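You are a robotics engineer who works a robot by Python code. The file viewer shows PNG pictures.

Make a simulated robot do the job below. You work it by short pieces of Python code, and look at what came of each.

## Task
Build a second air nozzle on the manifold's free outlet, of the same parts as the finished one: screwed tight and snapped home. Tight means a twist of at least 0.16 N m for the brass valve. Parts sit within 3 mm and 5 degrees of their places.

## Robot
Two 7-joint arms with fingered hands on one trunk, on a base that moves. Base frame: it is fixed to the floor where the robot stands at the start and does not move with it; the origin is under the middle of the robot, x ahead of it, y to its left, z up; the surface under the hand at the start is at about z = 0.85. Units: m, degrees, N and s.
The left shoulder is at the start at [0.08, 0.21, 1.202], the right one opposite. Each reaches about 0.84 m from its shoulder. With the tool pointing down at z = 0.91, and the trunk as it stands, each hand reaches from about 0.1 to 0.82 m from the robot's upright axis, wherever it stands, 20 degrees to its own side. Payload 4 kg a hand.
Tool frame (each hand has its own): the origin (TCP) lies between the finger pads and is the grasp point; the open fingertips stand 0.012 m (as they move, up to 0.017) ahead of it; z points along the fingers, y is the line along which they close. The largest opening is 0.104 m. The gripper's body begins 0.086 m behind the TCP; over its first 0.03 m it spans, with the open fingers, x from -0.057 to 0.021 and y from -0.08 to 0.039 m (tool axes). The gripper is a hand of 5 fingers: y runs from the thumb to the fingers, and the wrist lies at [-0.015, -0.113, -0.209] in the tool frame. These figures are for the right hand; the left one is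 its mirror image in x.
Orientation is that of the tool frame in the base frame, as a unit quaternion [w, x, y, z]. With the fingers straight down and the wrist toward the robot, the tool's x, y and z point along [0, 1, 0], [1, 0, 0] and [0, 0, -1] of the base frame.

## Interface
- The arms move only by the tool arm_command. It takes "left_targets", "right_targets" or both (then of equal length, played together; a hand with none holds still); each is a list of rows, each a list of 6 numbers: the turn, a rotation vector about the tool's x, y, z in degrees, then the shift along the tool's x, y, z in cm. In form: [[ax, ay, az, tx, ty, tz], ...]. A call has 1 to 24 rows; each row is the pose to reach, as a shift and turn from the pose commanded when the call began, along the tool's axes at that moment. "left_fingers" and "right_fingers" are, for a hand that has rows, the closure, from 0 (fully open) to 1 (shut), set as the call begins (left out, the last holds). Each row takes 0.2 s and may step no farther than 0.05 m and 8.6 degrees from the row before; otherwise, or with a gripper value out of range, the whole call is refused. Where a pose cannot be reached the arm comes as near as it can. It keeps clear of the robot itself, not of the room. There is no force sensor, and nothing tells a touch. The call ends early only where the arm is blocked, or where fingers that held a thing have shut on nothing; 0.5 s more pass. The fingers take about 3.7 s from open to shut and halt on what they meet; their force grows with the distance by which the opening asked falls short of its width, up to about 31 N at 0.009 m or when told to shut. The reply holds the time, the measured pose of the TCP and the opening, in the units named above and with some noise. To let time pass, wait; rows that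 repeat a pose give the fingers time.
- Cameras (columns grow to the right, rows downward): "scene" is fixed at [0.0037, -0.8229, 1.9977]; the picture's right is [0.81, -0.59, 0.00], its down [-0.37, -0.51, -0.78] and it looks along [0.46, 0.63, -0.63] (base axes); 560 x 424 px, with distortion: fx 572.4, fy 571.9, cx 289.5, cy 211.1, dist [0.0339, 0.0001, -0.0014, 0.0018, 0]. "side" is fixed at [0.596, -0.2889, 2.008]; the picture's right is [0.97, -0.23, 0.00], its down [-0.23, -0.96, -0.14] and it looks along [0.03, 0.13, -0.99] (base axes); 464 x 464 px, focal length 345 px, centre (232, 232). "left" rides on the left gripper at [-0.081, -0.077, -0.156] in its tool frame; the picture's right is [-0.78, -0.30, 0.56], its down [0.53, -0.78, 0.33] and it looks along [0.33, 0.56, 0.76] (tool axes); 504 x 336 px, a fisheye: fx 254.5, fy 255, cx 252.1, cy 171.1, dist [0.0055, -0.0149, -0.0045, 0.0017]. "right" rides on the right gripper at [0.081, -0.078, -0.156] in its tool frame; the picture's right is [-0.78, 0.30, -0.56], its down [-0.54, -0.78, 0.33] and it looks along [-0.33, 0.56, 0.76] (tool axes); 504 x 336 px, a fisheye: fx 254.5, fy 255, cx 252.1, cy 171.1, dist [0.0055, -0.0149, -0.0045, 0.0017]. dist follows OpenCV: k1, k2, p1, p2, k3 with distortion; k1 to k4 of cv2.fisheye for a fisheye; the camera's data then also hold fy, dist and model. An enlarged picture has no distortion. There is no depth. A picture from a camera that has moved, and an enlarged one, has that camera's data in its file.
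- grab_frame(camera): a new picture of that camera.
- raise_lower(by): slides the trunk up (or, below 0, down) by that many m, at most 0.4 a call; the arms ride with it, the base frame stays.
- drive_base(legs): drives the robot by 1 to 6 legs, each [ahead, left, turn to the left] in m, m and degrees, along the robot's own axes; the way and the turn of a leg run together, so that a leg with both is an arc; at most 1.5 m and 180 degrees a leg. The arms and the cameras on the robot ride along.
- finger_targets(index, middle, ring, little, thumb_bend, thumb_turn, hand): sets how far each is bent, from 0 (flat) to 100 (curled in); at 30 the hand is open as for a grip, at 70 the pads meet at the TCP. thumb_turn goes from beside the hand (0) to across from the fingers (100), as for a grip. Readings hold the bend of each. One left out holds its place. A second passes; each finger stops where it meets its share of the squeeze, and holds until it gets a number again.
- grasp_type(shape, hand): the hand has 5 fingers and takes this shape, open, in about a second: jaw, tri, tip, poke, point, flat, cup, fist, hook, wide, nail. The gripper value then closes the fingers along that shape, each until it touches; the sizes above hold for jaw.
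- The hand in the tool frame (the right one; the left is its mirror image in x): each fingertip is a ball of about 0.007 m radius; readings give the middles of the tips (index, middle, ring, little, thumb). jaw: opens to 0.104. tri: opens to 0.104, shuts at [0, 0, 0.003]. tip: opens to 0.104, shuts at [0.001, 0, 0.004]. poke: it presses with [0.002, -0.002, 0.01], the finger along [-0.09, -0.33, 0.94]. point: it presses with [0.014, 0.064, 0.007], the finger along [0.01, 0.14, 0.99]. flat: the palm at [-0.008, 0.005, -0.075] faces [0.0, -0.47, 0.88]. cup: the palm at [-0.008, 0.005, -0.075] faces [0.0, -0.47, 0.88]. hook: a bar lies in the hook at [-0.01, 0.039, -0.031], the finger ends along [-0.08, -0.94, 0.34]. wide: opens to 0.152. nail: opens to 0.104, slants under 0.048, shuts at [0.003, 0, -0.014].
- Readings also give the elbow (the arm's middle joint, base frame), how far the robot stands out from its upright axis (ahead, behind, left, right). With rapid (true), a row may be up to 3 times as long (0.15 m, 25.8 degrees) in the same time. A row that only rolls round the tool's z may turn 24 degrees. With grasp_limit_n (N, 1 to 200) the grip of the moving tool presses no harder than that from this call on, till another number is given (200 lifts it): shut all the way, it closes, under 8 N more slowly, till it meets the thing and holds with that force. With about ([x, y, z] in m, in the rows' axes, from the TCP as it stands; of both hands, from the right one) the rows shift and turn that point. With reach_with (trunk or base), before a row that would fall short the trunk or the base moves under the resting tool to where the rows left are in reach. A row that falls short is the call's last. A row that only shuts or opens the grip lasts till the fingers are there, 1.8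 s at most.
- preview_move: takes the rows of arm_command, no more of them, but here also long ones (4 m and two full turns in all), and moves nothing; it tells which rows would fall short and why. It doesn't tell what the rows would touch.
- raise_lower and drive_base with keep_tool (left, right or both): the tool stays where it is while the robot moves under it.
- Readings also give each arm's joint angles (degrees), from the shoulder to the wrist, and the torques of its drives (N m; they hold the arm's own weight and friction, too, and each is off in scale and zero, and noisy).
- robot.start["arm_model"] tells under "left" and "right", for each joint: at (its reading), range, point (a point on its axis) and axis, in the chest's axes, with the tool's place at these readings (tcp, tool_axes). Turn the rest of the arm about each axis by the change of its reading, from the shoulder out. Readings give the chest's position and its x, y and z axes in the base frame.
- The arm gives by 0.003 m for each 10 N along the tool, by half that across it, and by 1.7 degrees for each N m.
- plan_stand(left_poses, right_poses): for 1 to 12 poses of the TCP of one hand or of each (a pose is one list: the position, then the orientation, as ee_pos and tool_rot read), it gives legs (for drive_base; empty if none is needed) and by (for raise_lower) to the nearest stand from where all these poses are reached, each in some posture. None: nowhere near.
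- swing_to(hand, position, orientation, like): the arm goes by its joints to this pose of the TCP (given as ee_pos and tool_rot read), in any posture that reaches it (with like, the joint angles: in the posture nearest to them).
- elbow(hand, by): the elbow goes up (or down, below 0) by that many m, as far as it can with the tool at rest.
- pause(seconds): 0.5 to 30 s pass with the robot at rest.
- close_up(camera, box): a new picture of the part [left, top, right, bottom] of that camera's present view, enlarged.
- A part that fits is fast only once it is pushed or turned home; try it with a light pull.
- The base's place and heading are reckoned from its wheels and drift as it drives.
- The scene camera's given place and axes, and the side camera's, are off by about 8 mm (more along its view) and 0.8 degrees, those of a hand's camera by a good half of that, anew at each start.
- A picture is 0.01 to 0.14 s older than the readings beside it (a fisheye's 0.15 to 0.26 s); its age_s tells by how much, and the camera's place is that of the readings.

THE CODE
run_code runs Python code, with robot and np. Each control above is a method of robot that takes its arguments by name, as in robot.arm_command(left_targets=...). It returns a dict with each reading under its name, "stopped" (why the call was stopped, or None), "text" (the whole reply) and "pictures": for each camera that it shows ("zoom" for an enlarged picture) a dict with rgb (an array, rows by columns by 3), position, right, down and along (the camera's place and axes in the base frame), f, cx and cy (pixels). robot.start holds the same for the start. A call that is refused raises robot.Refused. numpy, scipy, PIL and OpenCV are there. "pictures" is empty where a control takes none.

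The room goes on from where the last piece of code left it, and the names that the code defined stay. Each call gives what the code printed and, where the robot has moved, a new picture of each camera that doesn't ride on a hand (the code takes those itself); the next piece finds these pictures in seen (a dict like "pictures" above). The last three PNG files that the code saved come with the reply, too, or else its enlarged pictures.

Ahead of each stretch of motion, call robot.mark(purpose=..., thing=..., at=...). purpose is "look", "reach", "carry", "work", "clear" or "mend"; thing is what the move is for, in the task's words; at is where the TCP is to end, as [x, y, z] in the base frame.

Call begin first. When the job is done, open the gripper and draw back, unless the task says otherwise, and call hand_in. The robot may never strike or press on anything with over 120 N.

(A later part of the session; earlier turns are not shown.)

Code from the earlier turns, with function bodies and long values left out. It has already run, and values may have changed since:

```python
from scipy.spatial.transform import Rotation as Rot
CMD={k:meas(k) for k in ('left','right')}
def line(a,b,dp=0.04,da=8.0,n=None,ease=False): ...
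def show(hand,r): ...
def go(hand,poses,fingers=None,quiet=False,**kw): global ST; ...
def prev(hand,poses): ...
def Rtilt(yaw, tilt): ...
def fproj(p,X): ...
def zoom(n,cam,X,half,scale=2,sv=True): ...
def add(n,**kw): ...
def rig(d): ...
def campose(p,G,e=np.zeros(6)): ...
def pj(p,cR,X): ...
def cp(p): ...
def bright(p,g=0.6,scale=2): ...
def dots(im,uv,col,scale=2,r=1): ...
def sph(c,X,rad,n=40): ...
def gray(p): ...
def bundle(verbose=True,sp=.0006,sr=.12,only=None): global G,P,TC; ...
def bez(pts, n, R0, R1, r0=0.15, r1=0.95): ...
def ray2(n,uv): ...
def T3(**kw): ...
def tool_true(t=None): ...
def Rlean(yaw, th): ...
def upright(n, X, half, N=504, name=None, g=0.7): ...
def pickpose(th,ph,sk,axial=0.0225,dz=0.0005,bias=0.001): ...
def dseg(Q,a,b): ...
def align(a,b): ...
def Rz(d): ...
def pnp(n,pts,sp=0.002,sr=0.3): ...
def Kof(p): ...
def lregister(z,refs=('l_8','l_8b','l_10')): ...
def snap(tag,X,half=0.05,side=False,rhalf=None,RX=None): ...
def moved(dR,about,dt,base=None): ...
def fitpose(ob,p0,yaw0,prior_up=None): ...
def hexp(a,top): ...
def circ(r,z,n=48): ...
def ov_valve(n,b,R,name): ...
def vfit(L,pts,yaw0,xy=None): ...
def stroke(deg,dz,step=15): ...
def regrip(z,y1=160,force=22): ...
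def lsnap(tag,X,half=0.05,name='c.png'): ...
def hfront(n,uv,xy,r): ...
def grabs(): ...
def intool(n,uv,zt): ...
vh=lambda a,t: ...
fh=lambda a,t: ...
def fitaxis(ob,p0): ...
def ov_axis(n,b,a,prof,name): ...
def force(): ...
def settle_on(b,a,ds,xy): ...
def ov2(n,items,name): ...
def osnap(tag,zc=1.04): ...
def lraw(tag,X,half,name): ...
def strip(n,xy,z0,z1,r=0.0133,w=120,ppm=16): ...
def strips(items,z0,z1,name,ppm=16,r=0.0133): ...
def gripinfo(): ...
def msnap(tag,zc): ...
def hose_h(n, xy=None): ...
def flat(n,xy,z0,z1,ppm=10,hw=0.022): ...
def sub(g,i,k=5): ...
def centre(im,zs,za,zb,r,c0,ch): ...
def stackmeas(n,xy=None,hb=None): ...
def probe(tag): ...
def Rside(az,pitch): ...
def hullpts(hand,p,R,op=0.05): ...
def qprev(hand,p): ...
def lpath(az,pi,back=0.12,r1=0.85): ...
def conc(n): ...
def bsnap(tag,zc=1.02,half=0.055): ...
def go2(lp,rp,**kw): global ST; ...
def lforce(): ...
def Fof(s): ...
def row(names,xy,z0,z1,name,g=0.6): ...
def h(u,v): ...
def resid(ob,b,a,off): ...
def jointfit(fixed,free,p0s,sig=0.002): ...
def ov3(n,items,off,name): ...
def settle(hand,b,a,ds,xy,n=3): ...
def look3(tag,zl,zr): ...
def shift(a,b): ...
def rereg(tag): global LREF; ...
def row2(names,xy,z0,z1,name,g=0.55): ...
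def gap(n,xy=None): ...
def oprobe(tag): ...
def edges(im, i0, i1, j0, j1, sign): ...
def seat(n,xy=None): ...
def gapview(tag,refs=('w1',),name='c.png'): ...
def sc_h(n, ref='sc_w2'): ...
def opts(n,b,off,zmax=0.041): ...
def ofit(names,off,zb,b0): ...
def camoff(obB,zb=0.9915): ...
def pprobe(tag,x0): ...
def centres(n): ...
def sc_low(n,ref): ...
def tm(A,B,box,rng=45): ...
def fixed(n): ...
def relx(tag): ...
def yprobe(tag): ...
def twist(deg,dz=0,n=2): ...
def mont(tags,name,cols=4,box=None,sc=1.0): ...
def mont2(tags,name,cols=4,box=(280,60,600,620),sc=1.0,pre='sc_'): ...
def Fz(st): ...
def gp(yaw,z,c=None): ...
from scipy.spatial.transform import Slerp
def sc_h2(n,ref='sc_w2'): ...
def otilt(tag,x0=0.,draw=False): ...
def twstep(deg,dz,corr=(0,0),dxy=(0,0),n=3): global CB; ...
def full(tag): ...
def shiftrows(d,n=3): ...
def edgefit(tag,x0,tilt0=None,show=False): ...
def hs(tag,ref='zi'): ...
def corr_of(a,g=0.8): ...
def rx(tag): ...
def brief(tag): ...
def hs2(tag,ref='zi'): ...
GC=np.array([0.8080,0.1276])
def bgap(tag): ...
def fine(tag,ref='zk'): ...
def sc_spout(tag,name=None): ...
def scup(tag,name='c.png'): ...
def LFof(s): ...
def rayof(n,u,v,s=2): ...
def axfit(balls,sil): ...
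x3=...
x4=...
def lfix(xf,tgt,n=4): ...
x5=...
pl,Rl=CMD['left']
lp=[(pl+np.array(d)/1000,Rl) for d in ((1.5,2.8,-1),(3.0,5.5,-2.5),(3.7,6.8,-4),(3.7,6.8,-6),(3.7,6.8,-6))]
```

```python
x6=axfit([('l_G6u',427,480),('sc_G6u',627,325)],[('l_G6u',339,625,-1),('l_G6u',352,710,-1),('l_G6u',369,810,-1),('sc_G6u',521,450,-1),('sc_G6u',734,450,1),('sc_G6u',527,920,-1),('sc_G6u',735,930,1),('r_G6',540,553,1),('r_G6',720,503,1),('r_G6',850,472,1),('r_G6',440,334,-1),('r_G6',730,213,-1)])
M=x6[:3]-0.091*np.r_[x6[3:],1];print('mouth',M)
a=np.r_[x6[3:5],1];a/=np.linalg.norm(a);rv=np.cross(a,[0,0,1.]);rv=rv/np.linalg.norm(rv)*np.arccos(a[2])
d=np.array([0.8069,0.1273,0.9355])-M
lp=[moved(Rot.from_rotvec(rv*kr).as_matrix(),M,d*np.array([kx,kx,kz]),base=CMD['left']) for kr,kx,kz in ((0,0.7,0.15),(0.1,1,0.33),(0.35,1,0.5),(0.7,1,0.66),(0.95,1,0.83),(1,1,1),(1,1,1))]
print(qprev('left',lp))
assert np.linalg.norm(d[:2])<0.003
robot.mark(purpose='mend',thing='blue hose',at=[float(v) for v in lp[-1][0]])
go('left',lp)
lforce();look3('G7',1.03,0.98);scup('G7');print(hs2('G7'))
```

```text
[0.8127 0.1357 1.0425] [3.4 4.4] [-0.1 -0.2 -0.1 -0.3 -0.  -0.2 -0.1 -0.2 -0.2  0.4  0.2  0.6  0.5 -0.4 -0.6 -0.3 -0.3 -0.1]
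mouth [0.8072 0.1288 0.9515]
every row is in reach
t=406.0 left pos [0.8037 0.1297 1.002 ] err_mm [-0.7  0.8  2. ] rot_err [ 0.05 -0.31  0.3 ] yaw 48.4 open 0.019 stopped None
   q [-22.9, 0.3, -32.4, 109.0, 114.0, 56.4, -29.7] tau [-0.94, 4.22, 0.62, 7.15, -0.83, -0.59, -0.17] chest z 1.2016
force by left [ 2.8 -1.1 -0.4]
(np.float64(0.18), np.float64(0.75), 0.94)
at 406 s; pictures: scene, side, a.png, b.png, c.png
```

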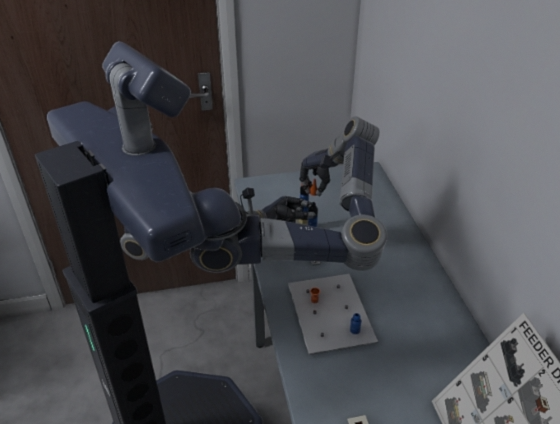

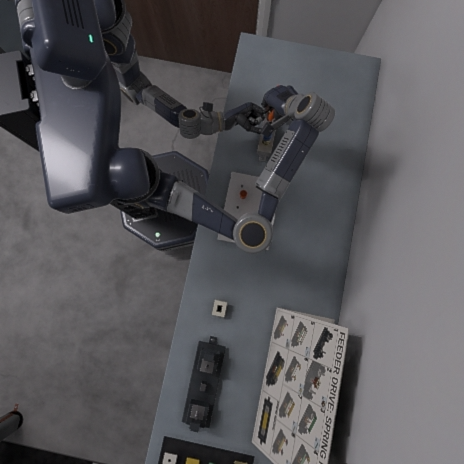

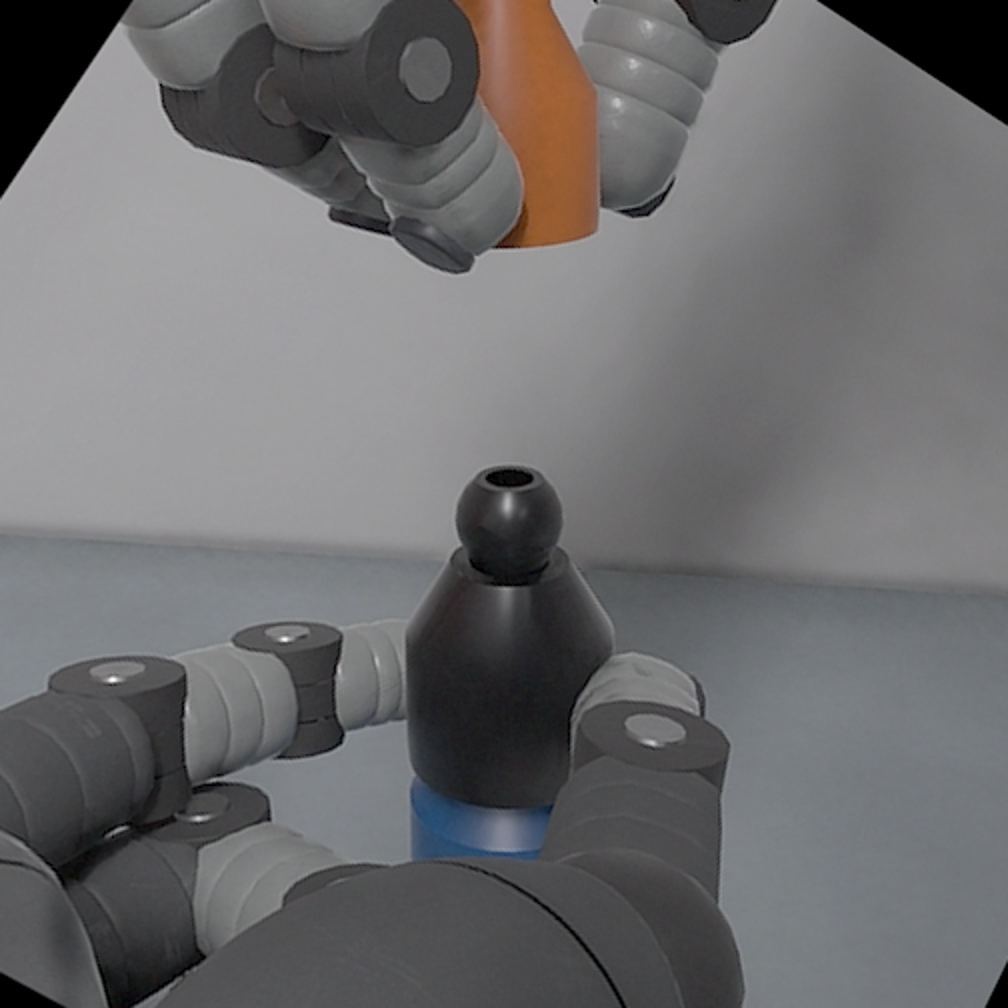

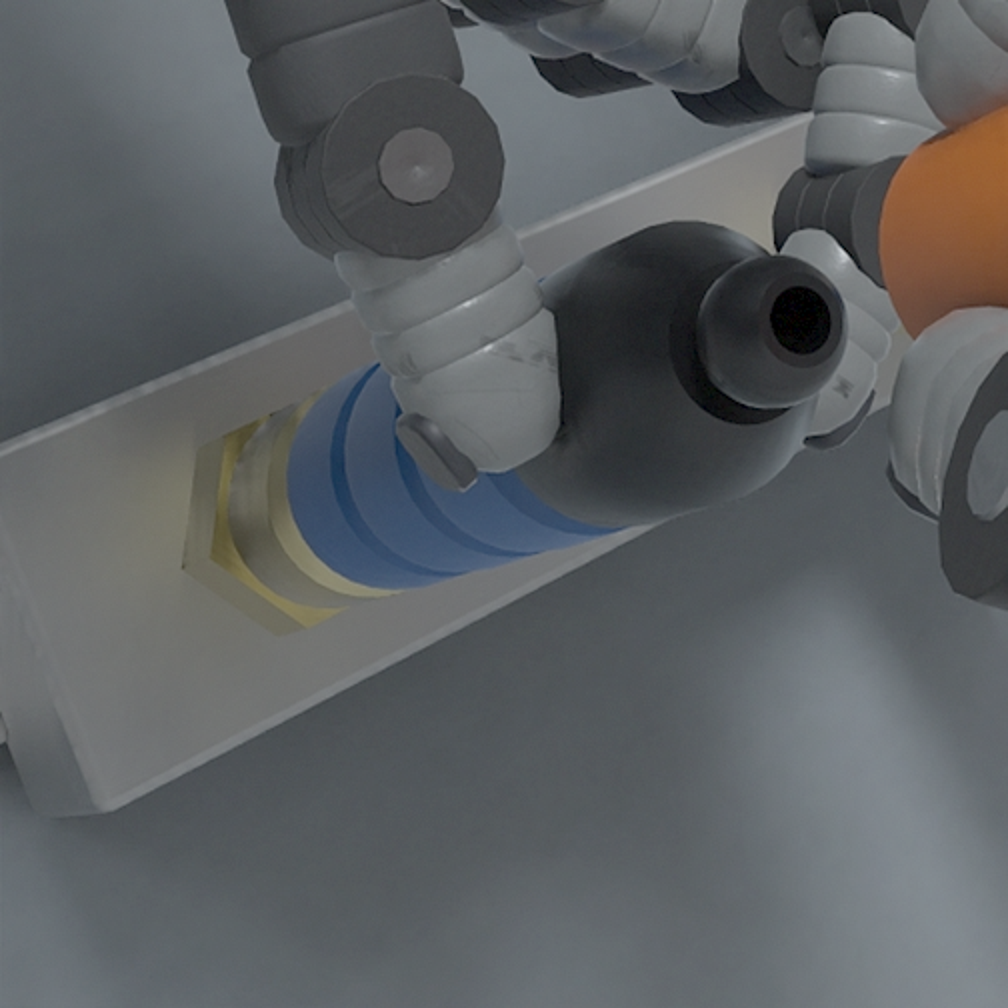

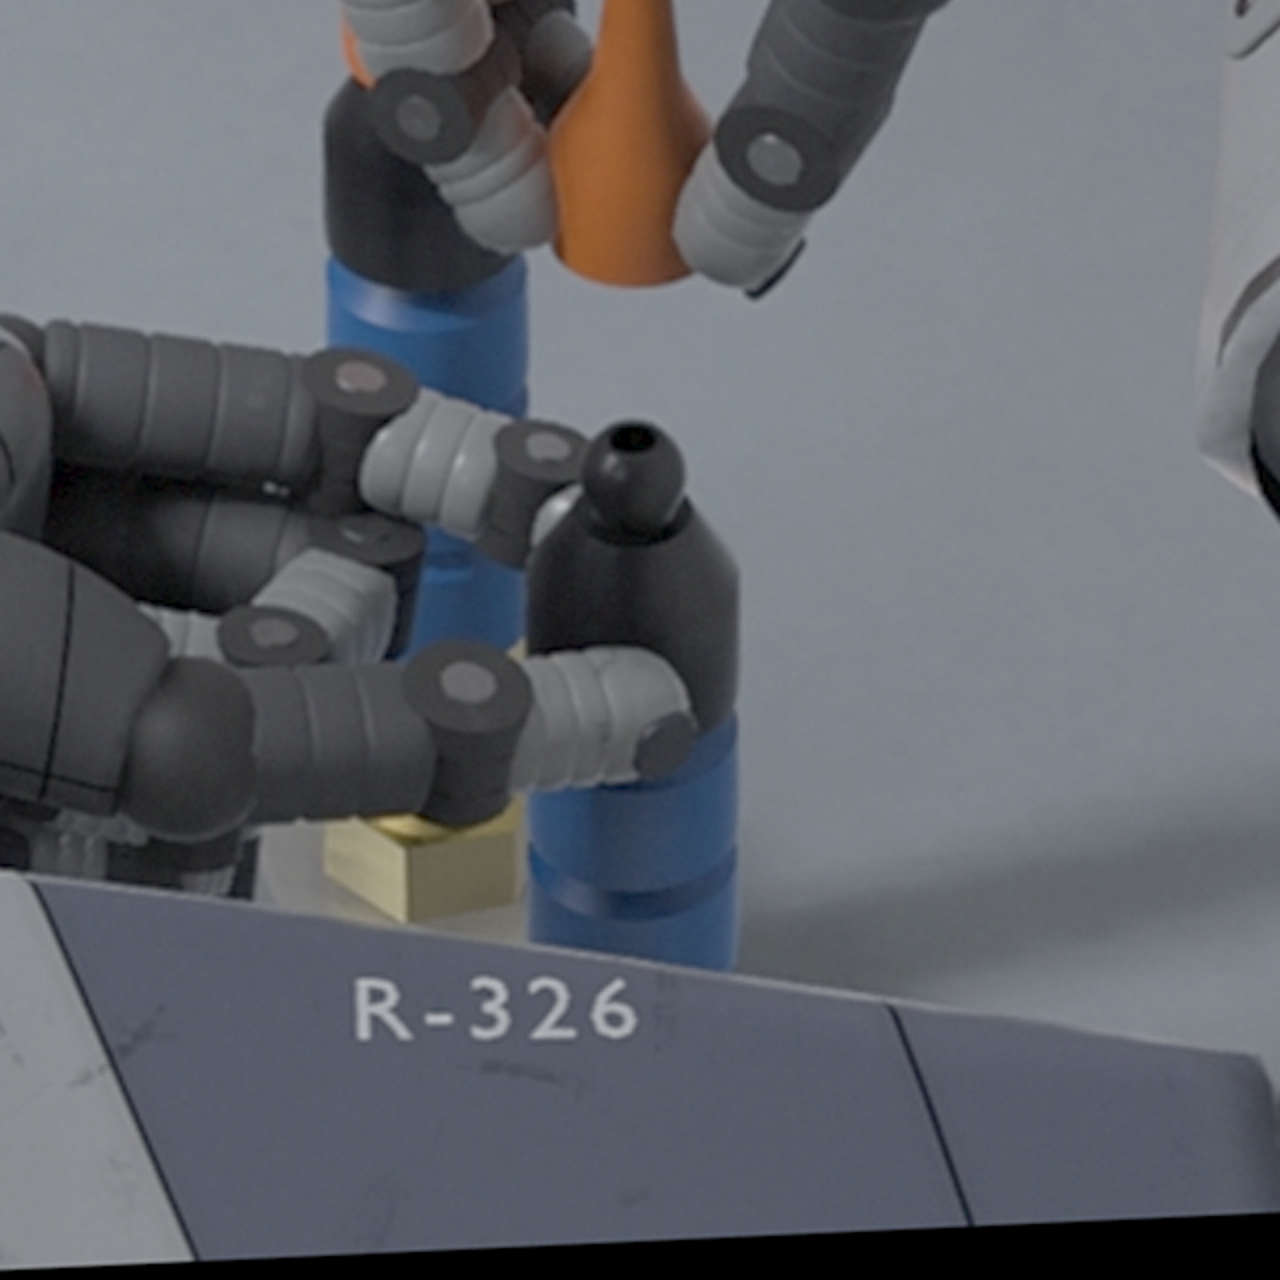

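```python
pl,Rl=CMD['left'];pr,Rr=CMD['right']
lp=[(pl+np.array([-0.12*d,-0.04*d,-d])/1000,Rl) for d in (3,6,9,12,13.5,13.5)]
rp=[(pr+[0,0,-d/1000],Rr) for d in (3,7,11,15,17,17)]
robot.mark(purpose='work',thing='blue hose',at=[float(v) for v in lp[-1][0]])
go2(lp,rp)
force();lforce();look3('G8',1.04,1.0);scup('G8');print(hs2('G8'));hs('G8')
```

```text
t=407.7 left pos [0.8026 0.1304 0.9949] err_mm [-0.1  2.1  8.4] rot_err [-0.41 -1.26  0.28] yaw 48.3 open 0.0187 stopped None
   q [-22.7, -0.8, -32.2, 107.5, 111.3, 54.6, -26.6] tau [-2.62, -2.65, -0.99, 0.8, 1.53, 0.66, -0.61] chest z 1.202
t=407.7 right pos [0.8088 0.1272 1.0584] err_mm [ 0.6  0.9 -0.8] rot_err [-0.15  0.21 -0.02] yaw 106.0 open 0.0144 stopped None
   q [32.6, 88.6, -74.6, 79.2, 117.1, -85.2, -57.0] tau [-0.79, 11.89, 5.58, 0.83, 0.73, 0.6, -0.09] chest z 1.202
force by hand [-2.7 -1.6  5.8]
force by left [ -2.1  -1.7 -14.2]
(np.float64(-0.09), np.float64(-0.22), 0.94)
G8 hose side -0.03 height 0.71 mm (0 = snapped in) q 0.97
at 408 s; pictures: scene, side, a.png, b.png, c.png
```

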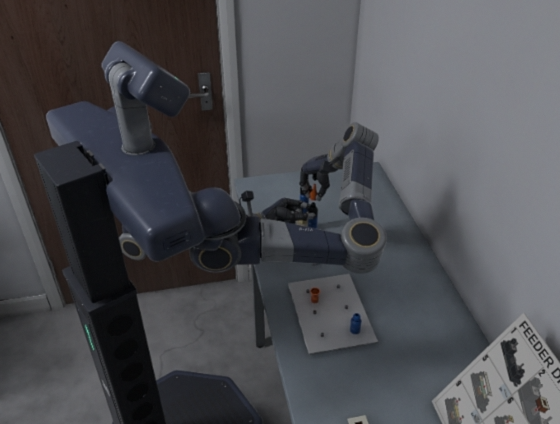

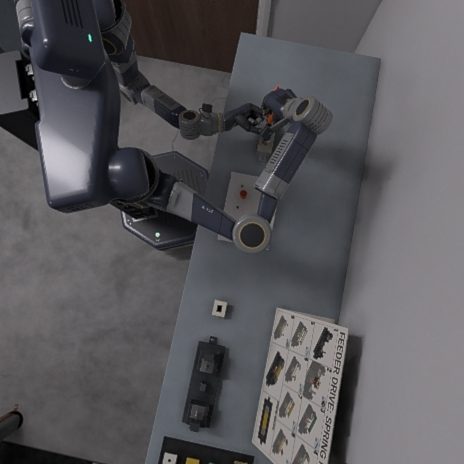

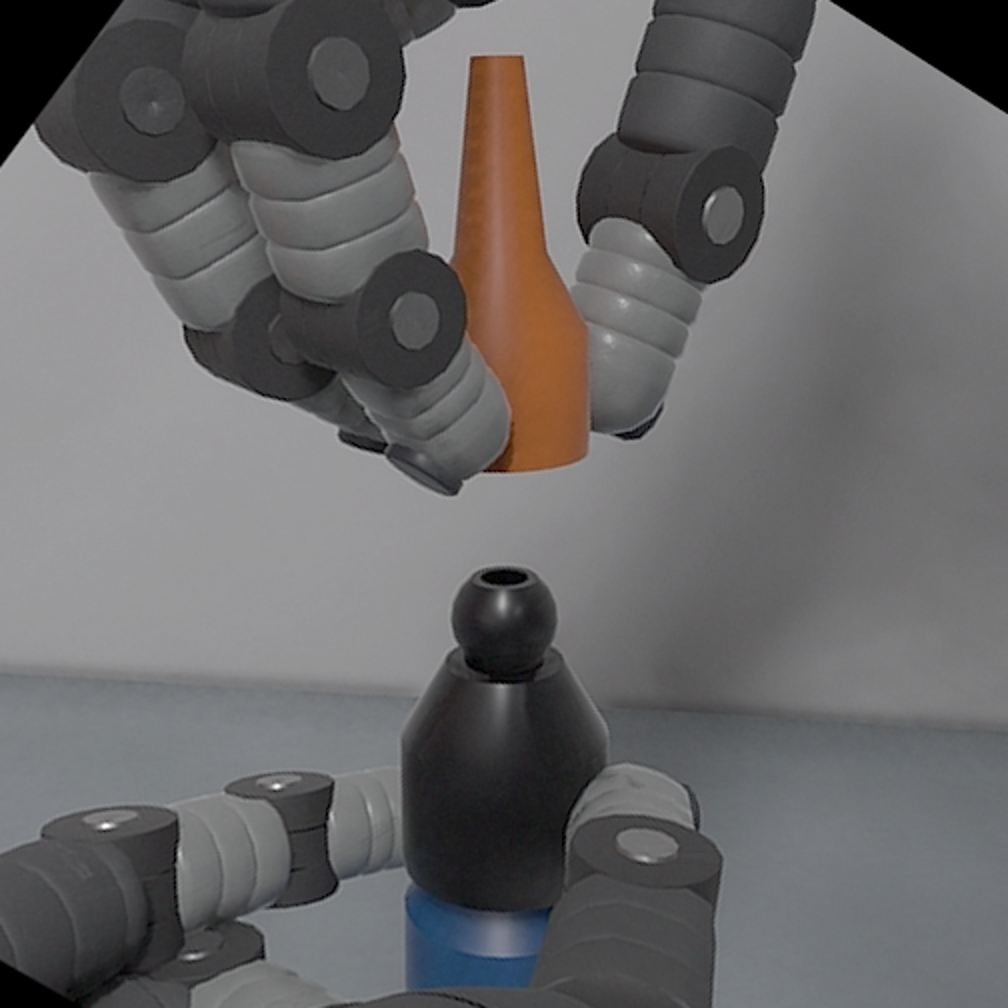

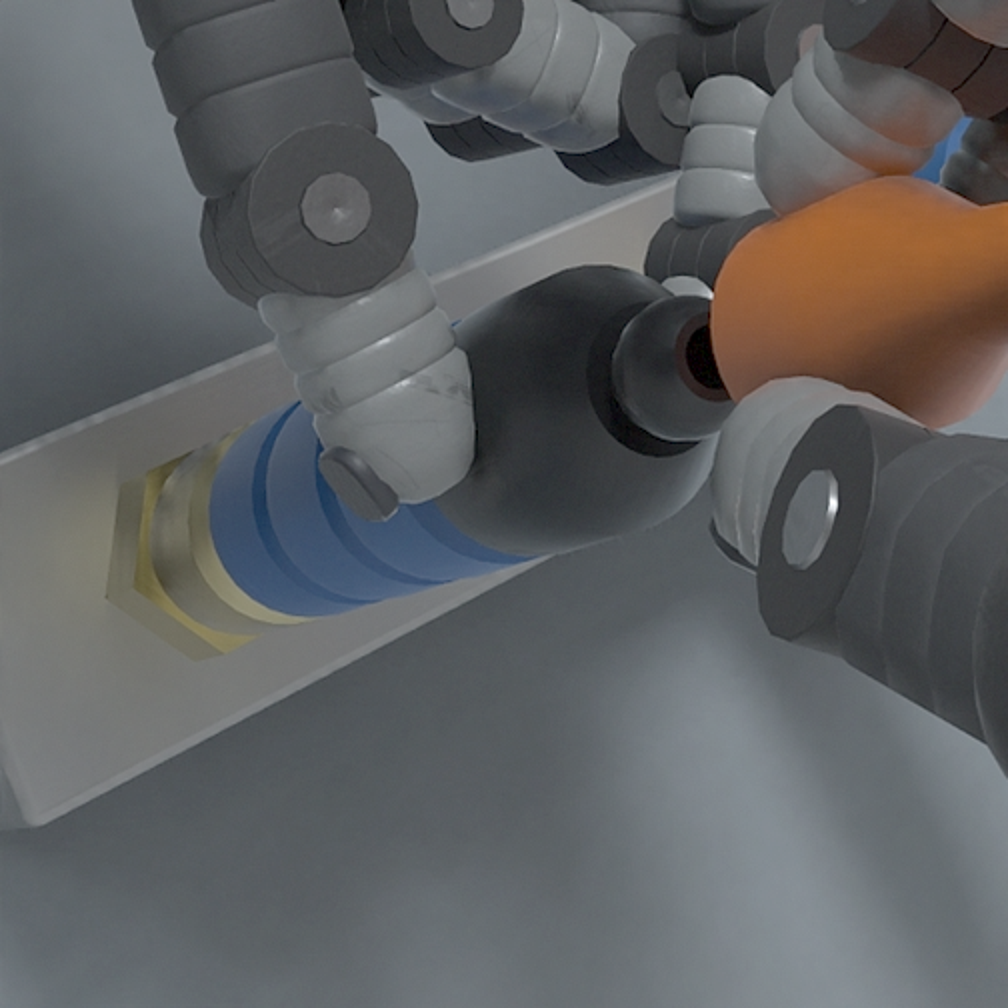

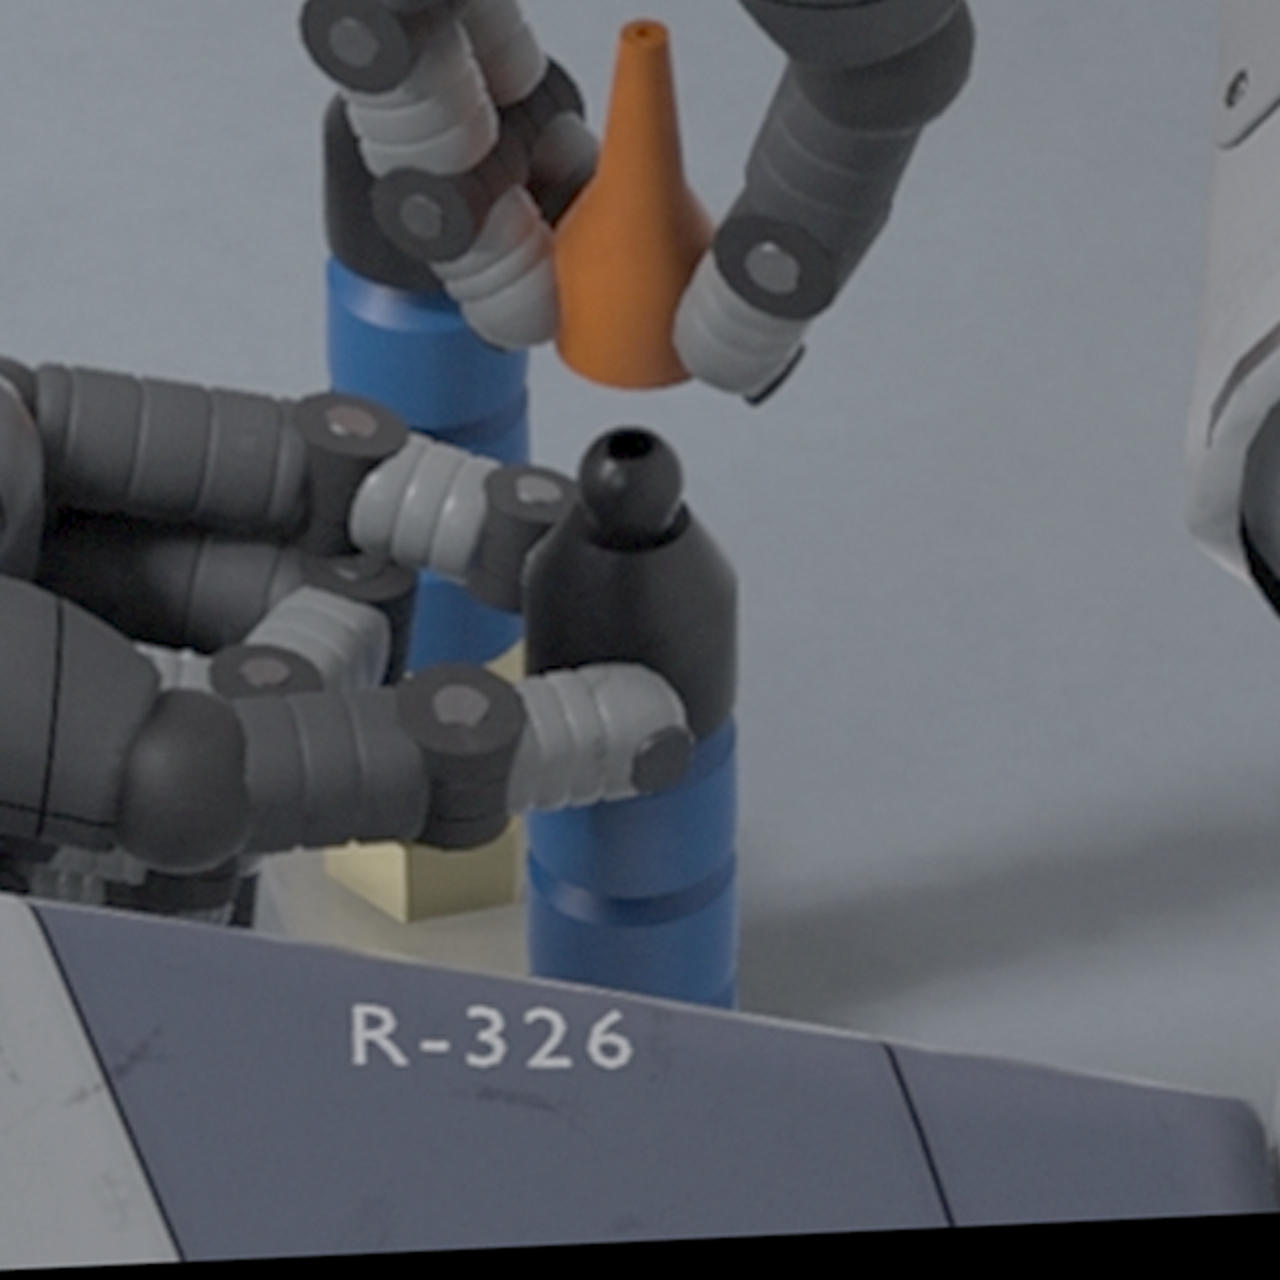

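```python
pl,Rl=CMD['left']
LREF=(np.array([0.8072,0.1312,1.003]),np.array([[-0.0777,0.6691,0.7391],[0.0699,0.7431,-0.6655],[-0.9945,0,-0.1045]]));LREF=(LREF[0],Rot.from_matrix(LREF[1]).as_matrix())
S_=Slerp([0,1],Rot.from_matrix([Rl,LREF[1]]))
p1=np.array([0.8040,0.1288,0.9955])
lp=[(pl+(p1-pl)*k,Rl) for k in (0.3,0.55,0.75,0.9,1,1)]+[(p1+(LREF[0]-p1)*k,S_(k).as_matrix()) for k in (0.1,0.4,0.75,1,1)]
A_=np.r_[GC,1.0213+0.0263+0.006];rv=np.radians([0.5,-1.45,0])
rp=[moved(Rot.from_rotvec(rv*min(1,k*1.5)).as_matrix(),A_,np.array([-0.00115*min(1,k*1.5),0.0002*min(1,k*1.5),-0.0185*k])) for k in (0.02,0.06,0.12,0.2,0.3,0.42,0.56,0.72,0.88,1,1)]
print(qprev('left',lp),qprev('right',rp))
robot.mark(purpose='carry',thing='orange nozzle tip',at=[float(v) for v in rp[-1][0]])
go2(lp,rp,left_fingers=0.6)
x,a=full('G9');scup('G9');print(hs2('G9'),bgap('G9'))
```

```text
every row is in reach every row is in reach
t=410.1 left pos [0.8071 0.1317 1.0047] err_mm [-0.1  0.5  1.7] rot_err [-0.09 -0.15  0.17] yaw 48.2 open 0.0382 stopped None
   q [-22.4, -0.5, -31.8, 107.6, 109.2, 53.3, -28.9] tau [-0.99, 4.39, 0.75, 6.74, -1.02, -0.35, -0.12] chest z 1.2026
t=410.1 right pos [0.8085 0.126  1.0395] err_mm [ 1.6 -0.4 -1.2] rot_err [-0.15 -0.24 -0.13] yaw 105.9 open 0.0148 stopped None
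   q [34.0, 86.1, -75.5, 81.9, 114.3, -82.6, -57.9] tau [-1.03, 11.12, 5.75, 1.05, 0.67, 0.63, -0.09] chest z 1.2026
G9 yaw 106 cmd z 1.0407 F [-2.9 -1.1  4.8] L [ 2.3 -0.1 -0.1] x 10.93 spout 0.77 mm tau7 [0.67, 0.63, -0.09]
G9 hose side 0.06 height 0.08 mm (0 = snapped in) q 0.99
centre [-1.7  0.3] d 14.4 [67.0, 67.0, 100.0, 100.0, 64.0, 100.0]
[0.0072, 0.0116, 0.003] [-0.0098, 0.0122, 0.0034] [-0.0011, -0.014, 0.0018] [0.8085, 0.126, 1.0395] 0.0148
G9 tilt [ 1.33 -0.67] offs [-2.23 -0.49 -0.27  1.6   0.87 -5.04 -0.37 -0.14] med 0.74
(np.float64(0.09), np.float64(0.11), 0.94) -3.63
at 410 s; pictures: scene, side, a.png, b.png, c.png
```

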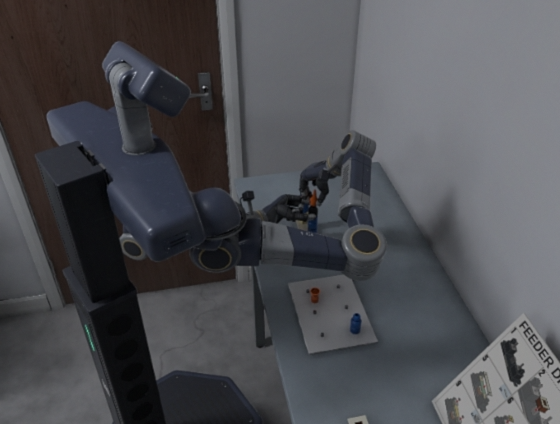

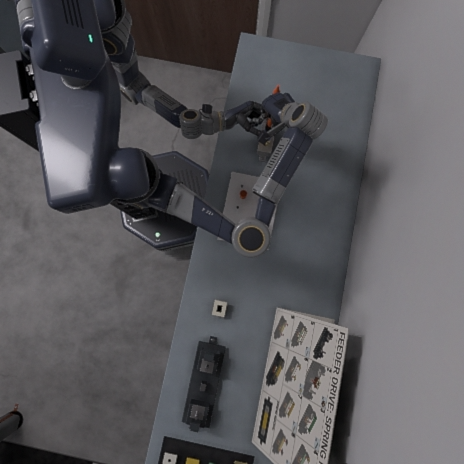

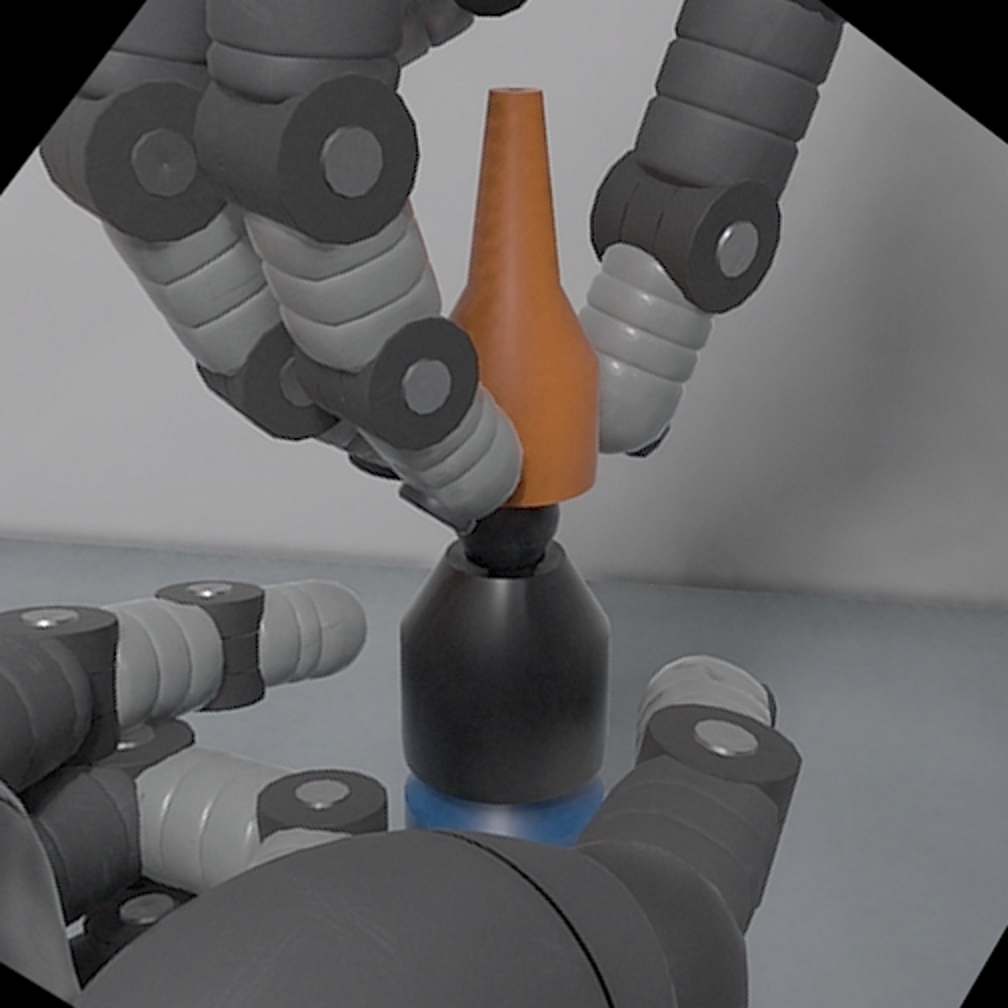

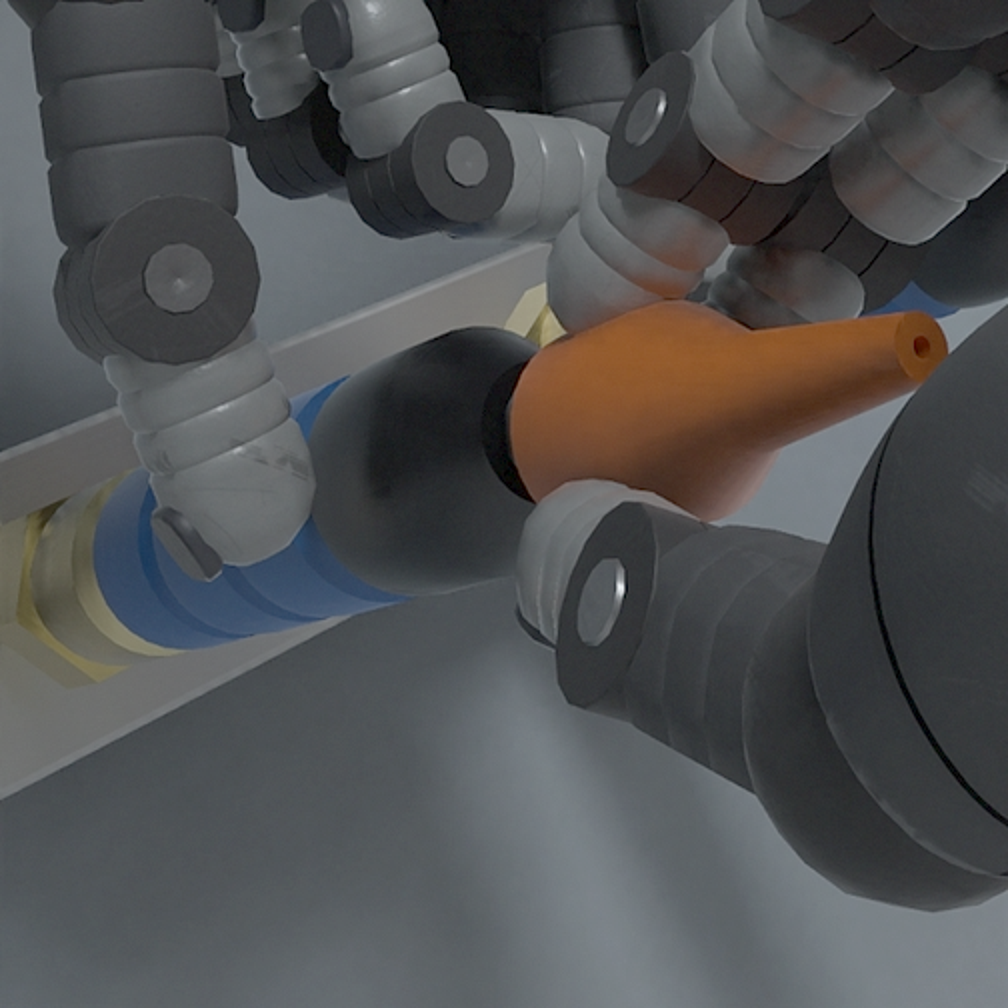

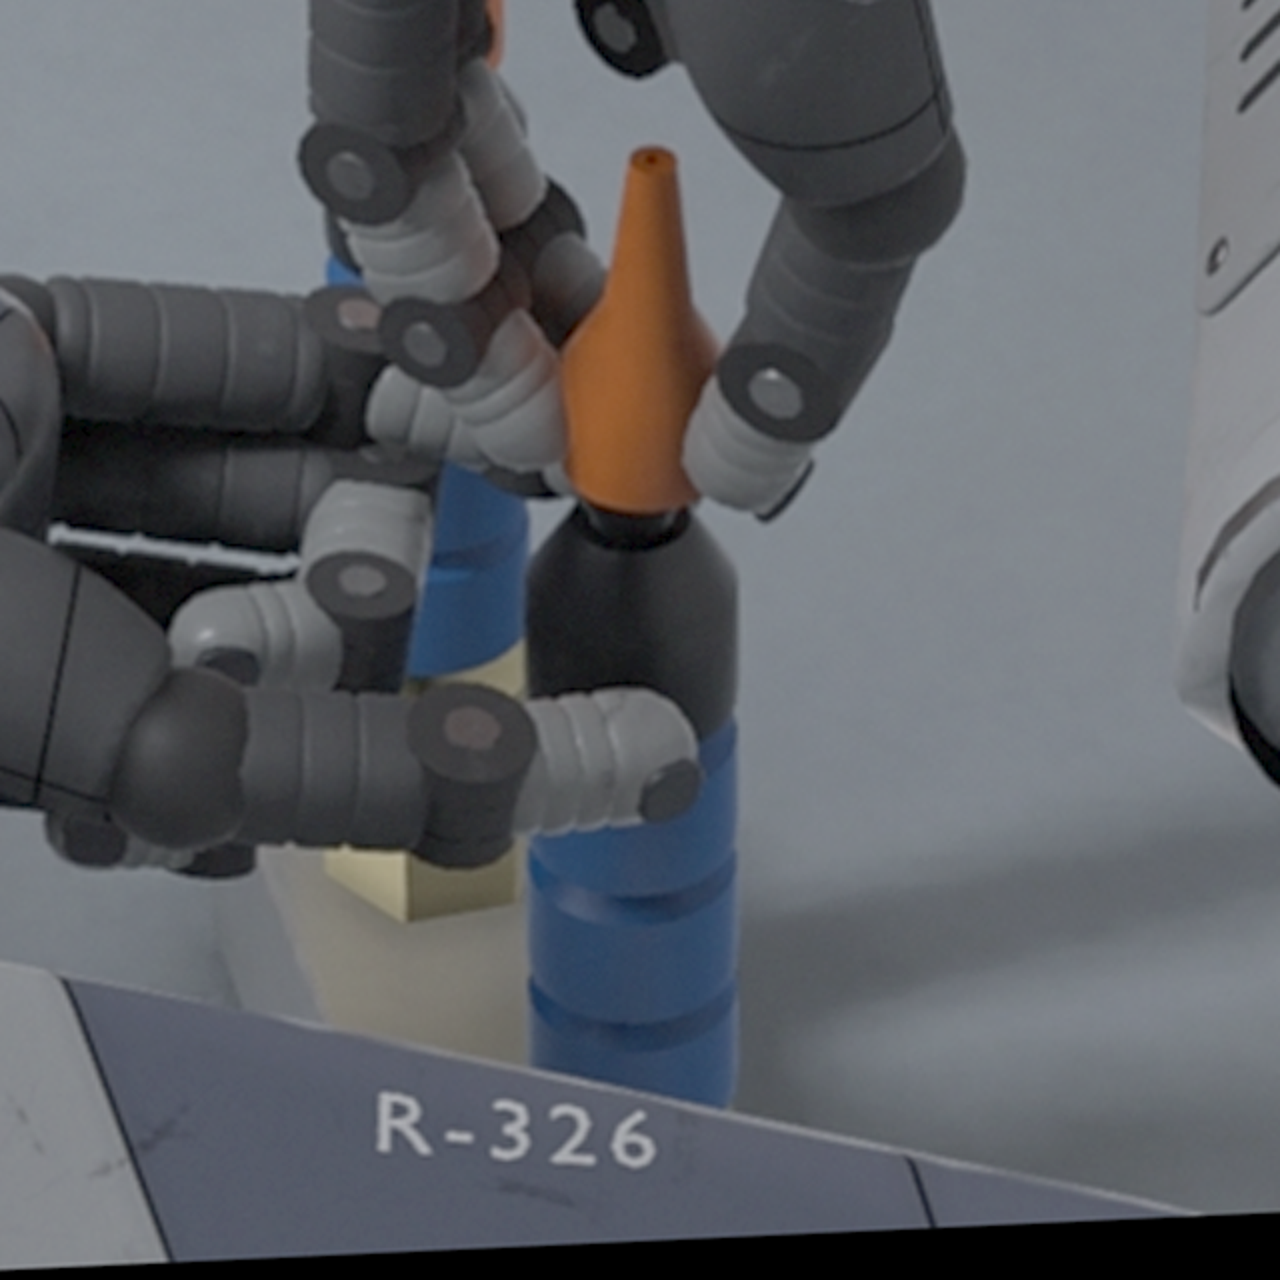

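```python
CB=np.r_[GC[0]+0.0003,GC[1]-0.0008,1.036]
rv=np.radians([-0.25,-3.2,0])
rows=[moved((Rot.from_euler('z',tw,degrees=True)*Rot.from_rotvec(rv*k)).as_matrix(),CB,np.array([-0.0006*min(1,2*k),0.0009*min(1,2*k),dz/1000])) for tw,k,dz in ((0,0.25,-2),(-2,0.5,-4.5),(-7,0.7,-6.5),(-14,0.85,-7.7),(-21,0.95,-8.2),(-28,1,-8.4),(-28,1,-8.4))]
print(qprev('right',rows))
robot.mark(purpose='work',thing='orange nozzle tip',at=[float(v) for v in rows[-1][0]])
go('right',rows,quiet=True);CB=np.r_[GC,1.026]
x,a=full('H1');scup('H1');fine('H1');print(hs2('H1'),bgap('H1'))
```

```text
every row is in reach
H1 yaw 78 cmd z 1.0322 F [-1.4 -0.9 -2.2] L [ 2.1 -0.  -0.4] x 3.44 spout -1.11 mm tau7 [-0.18, 0.62, -0.05]
H1 hose side 0.12 height 0.15 mm (0 = snapped in) q 0.98
centre [-2.4  0.7] d 14.5 [69.0, 66.0, 100.0, 100.0, 64.0, 100.0]
[0.0082, 0.0106, 0.0031] [-0.01, 0.013, 0.0033] [-0.0031, -0.0138, 0.0025] [0.8053, 0.1282, 1.0334] 0.0142
H1 tilt [1.12 0.08] offs [ 2.48 -0.96 -0.92  1.25  3.24 -1.89 -0.1  -0.  ] med 0.39
H1 x by rim 7.88 by top 7.50 spout -0.09 W 308.8
(np.float64(0.18), np.float64(0.22), 0.92) -3.59
at 412 s; pictures: scene, side, a.png, b.png, c.png
```

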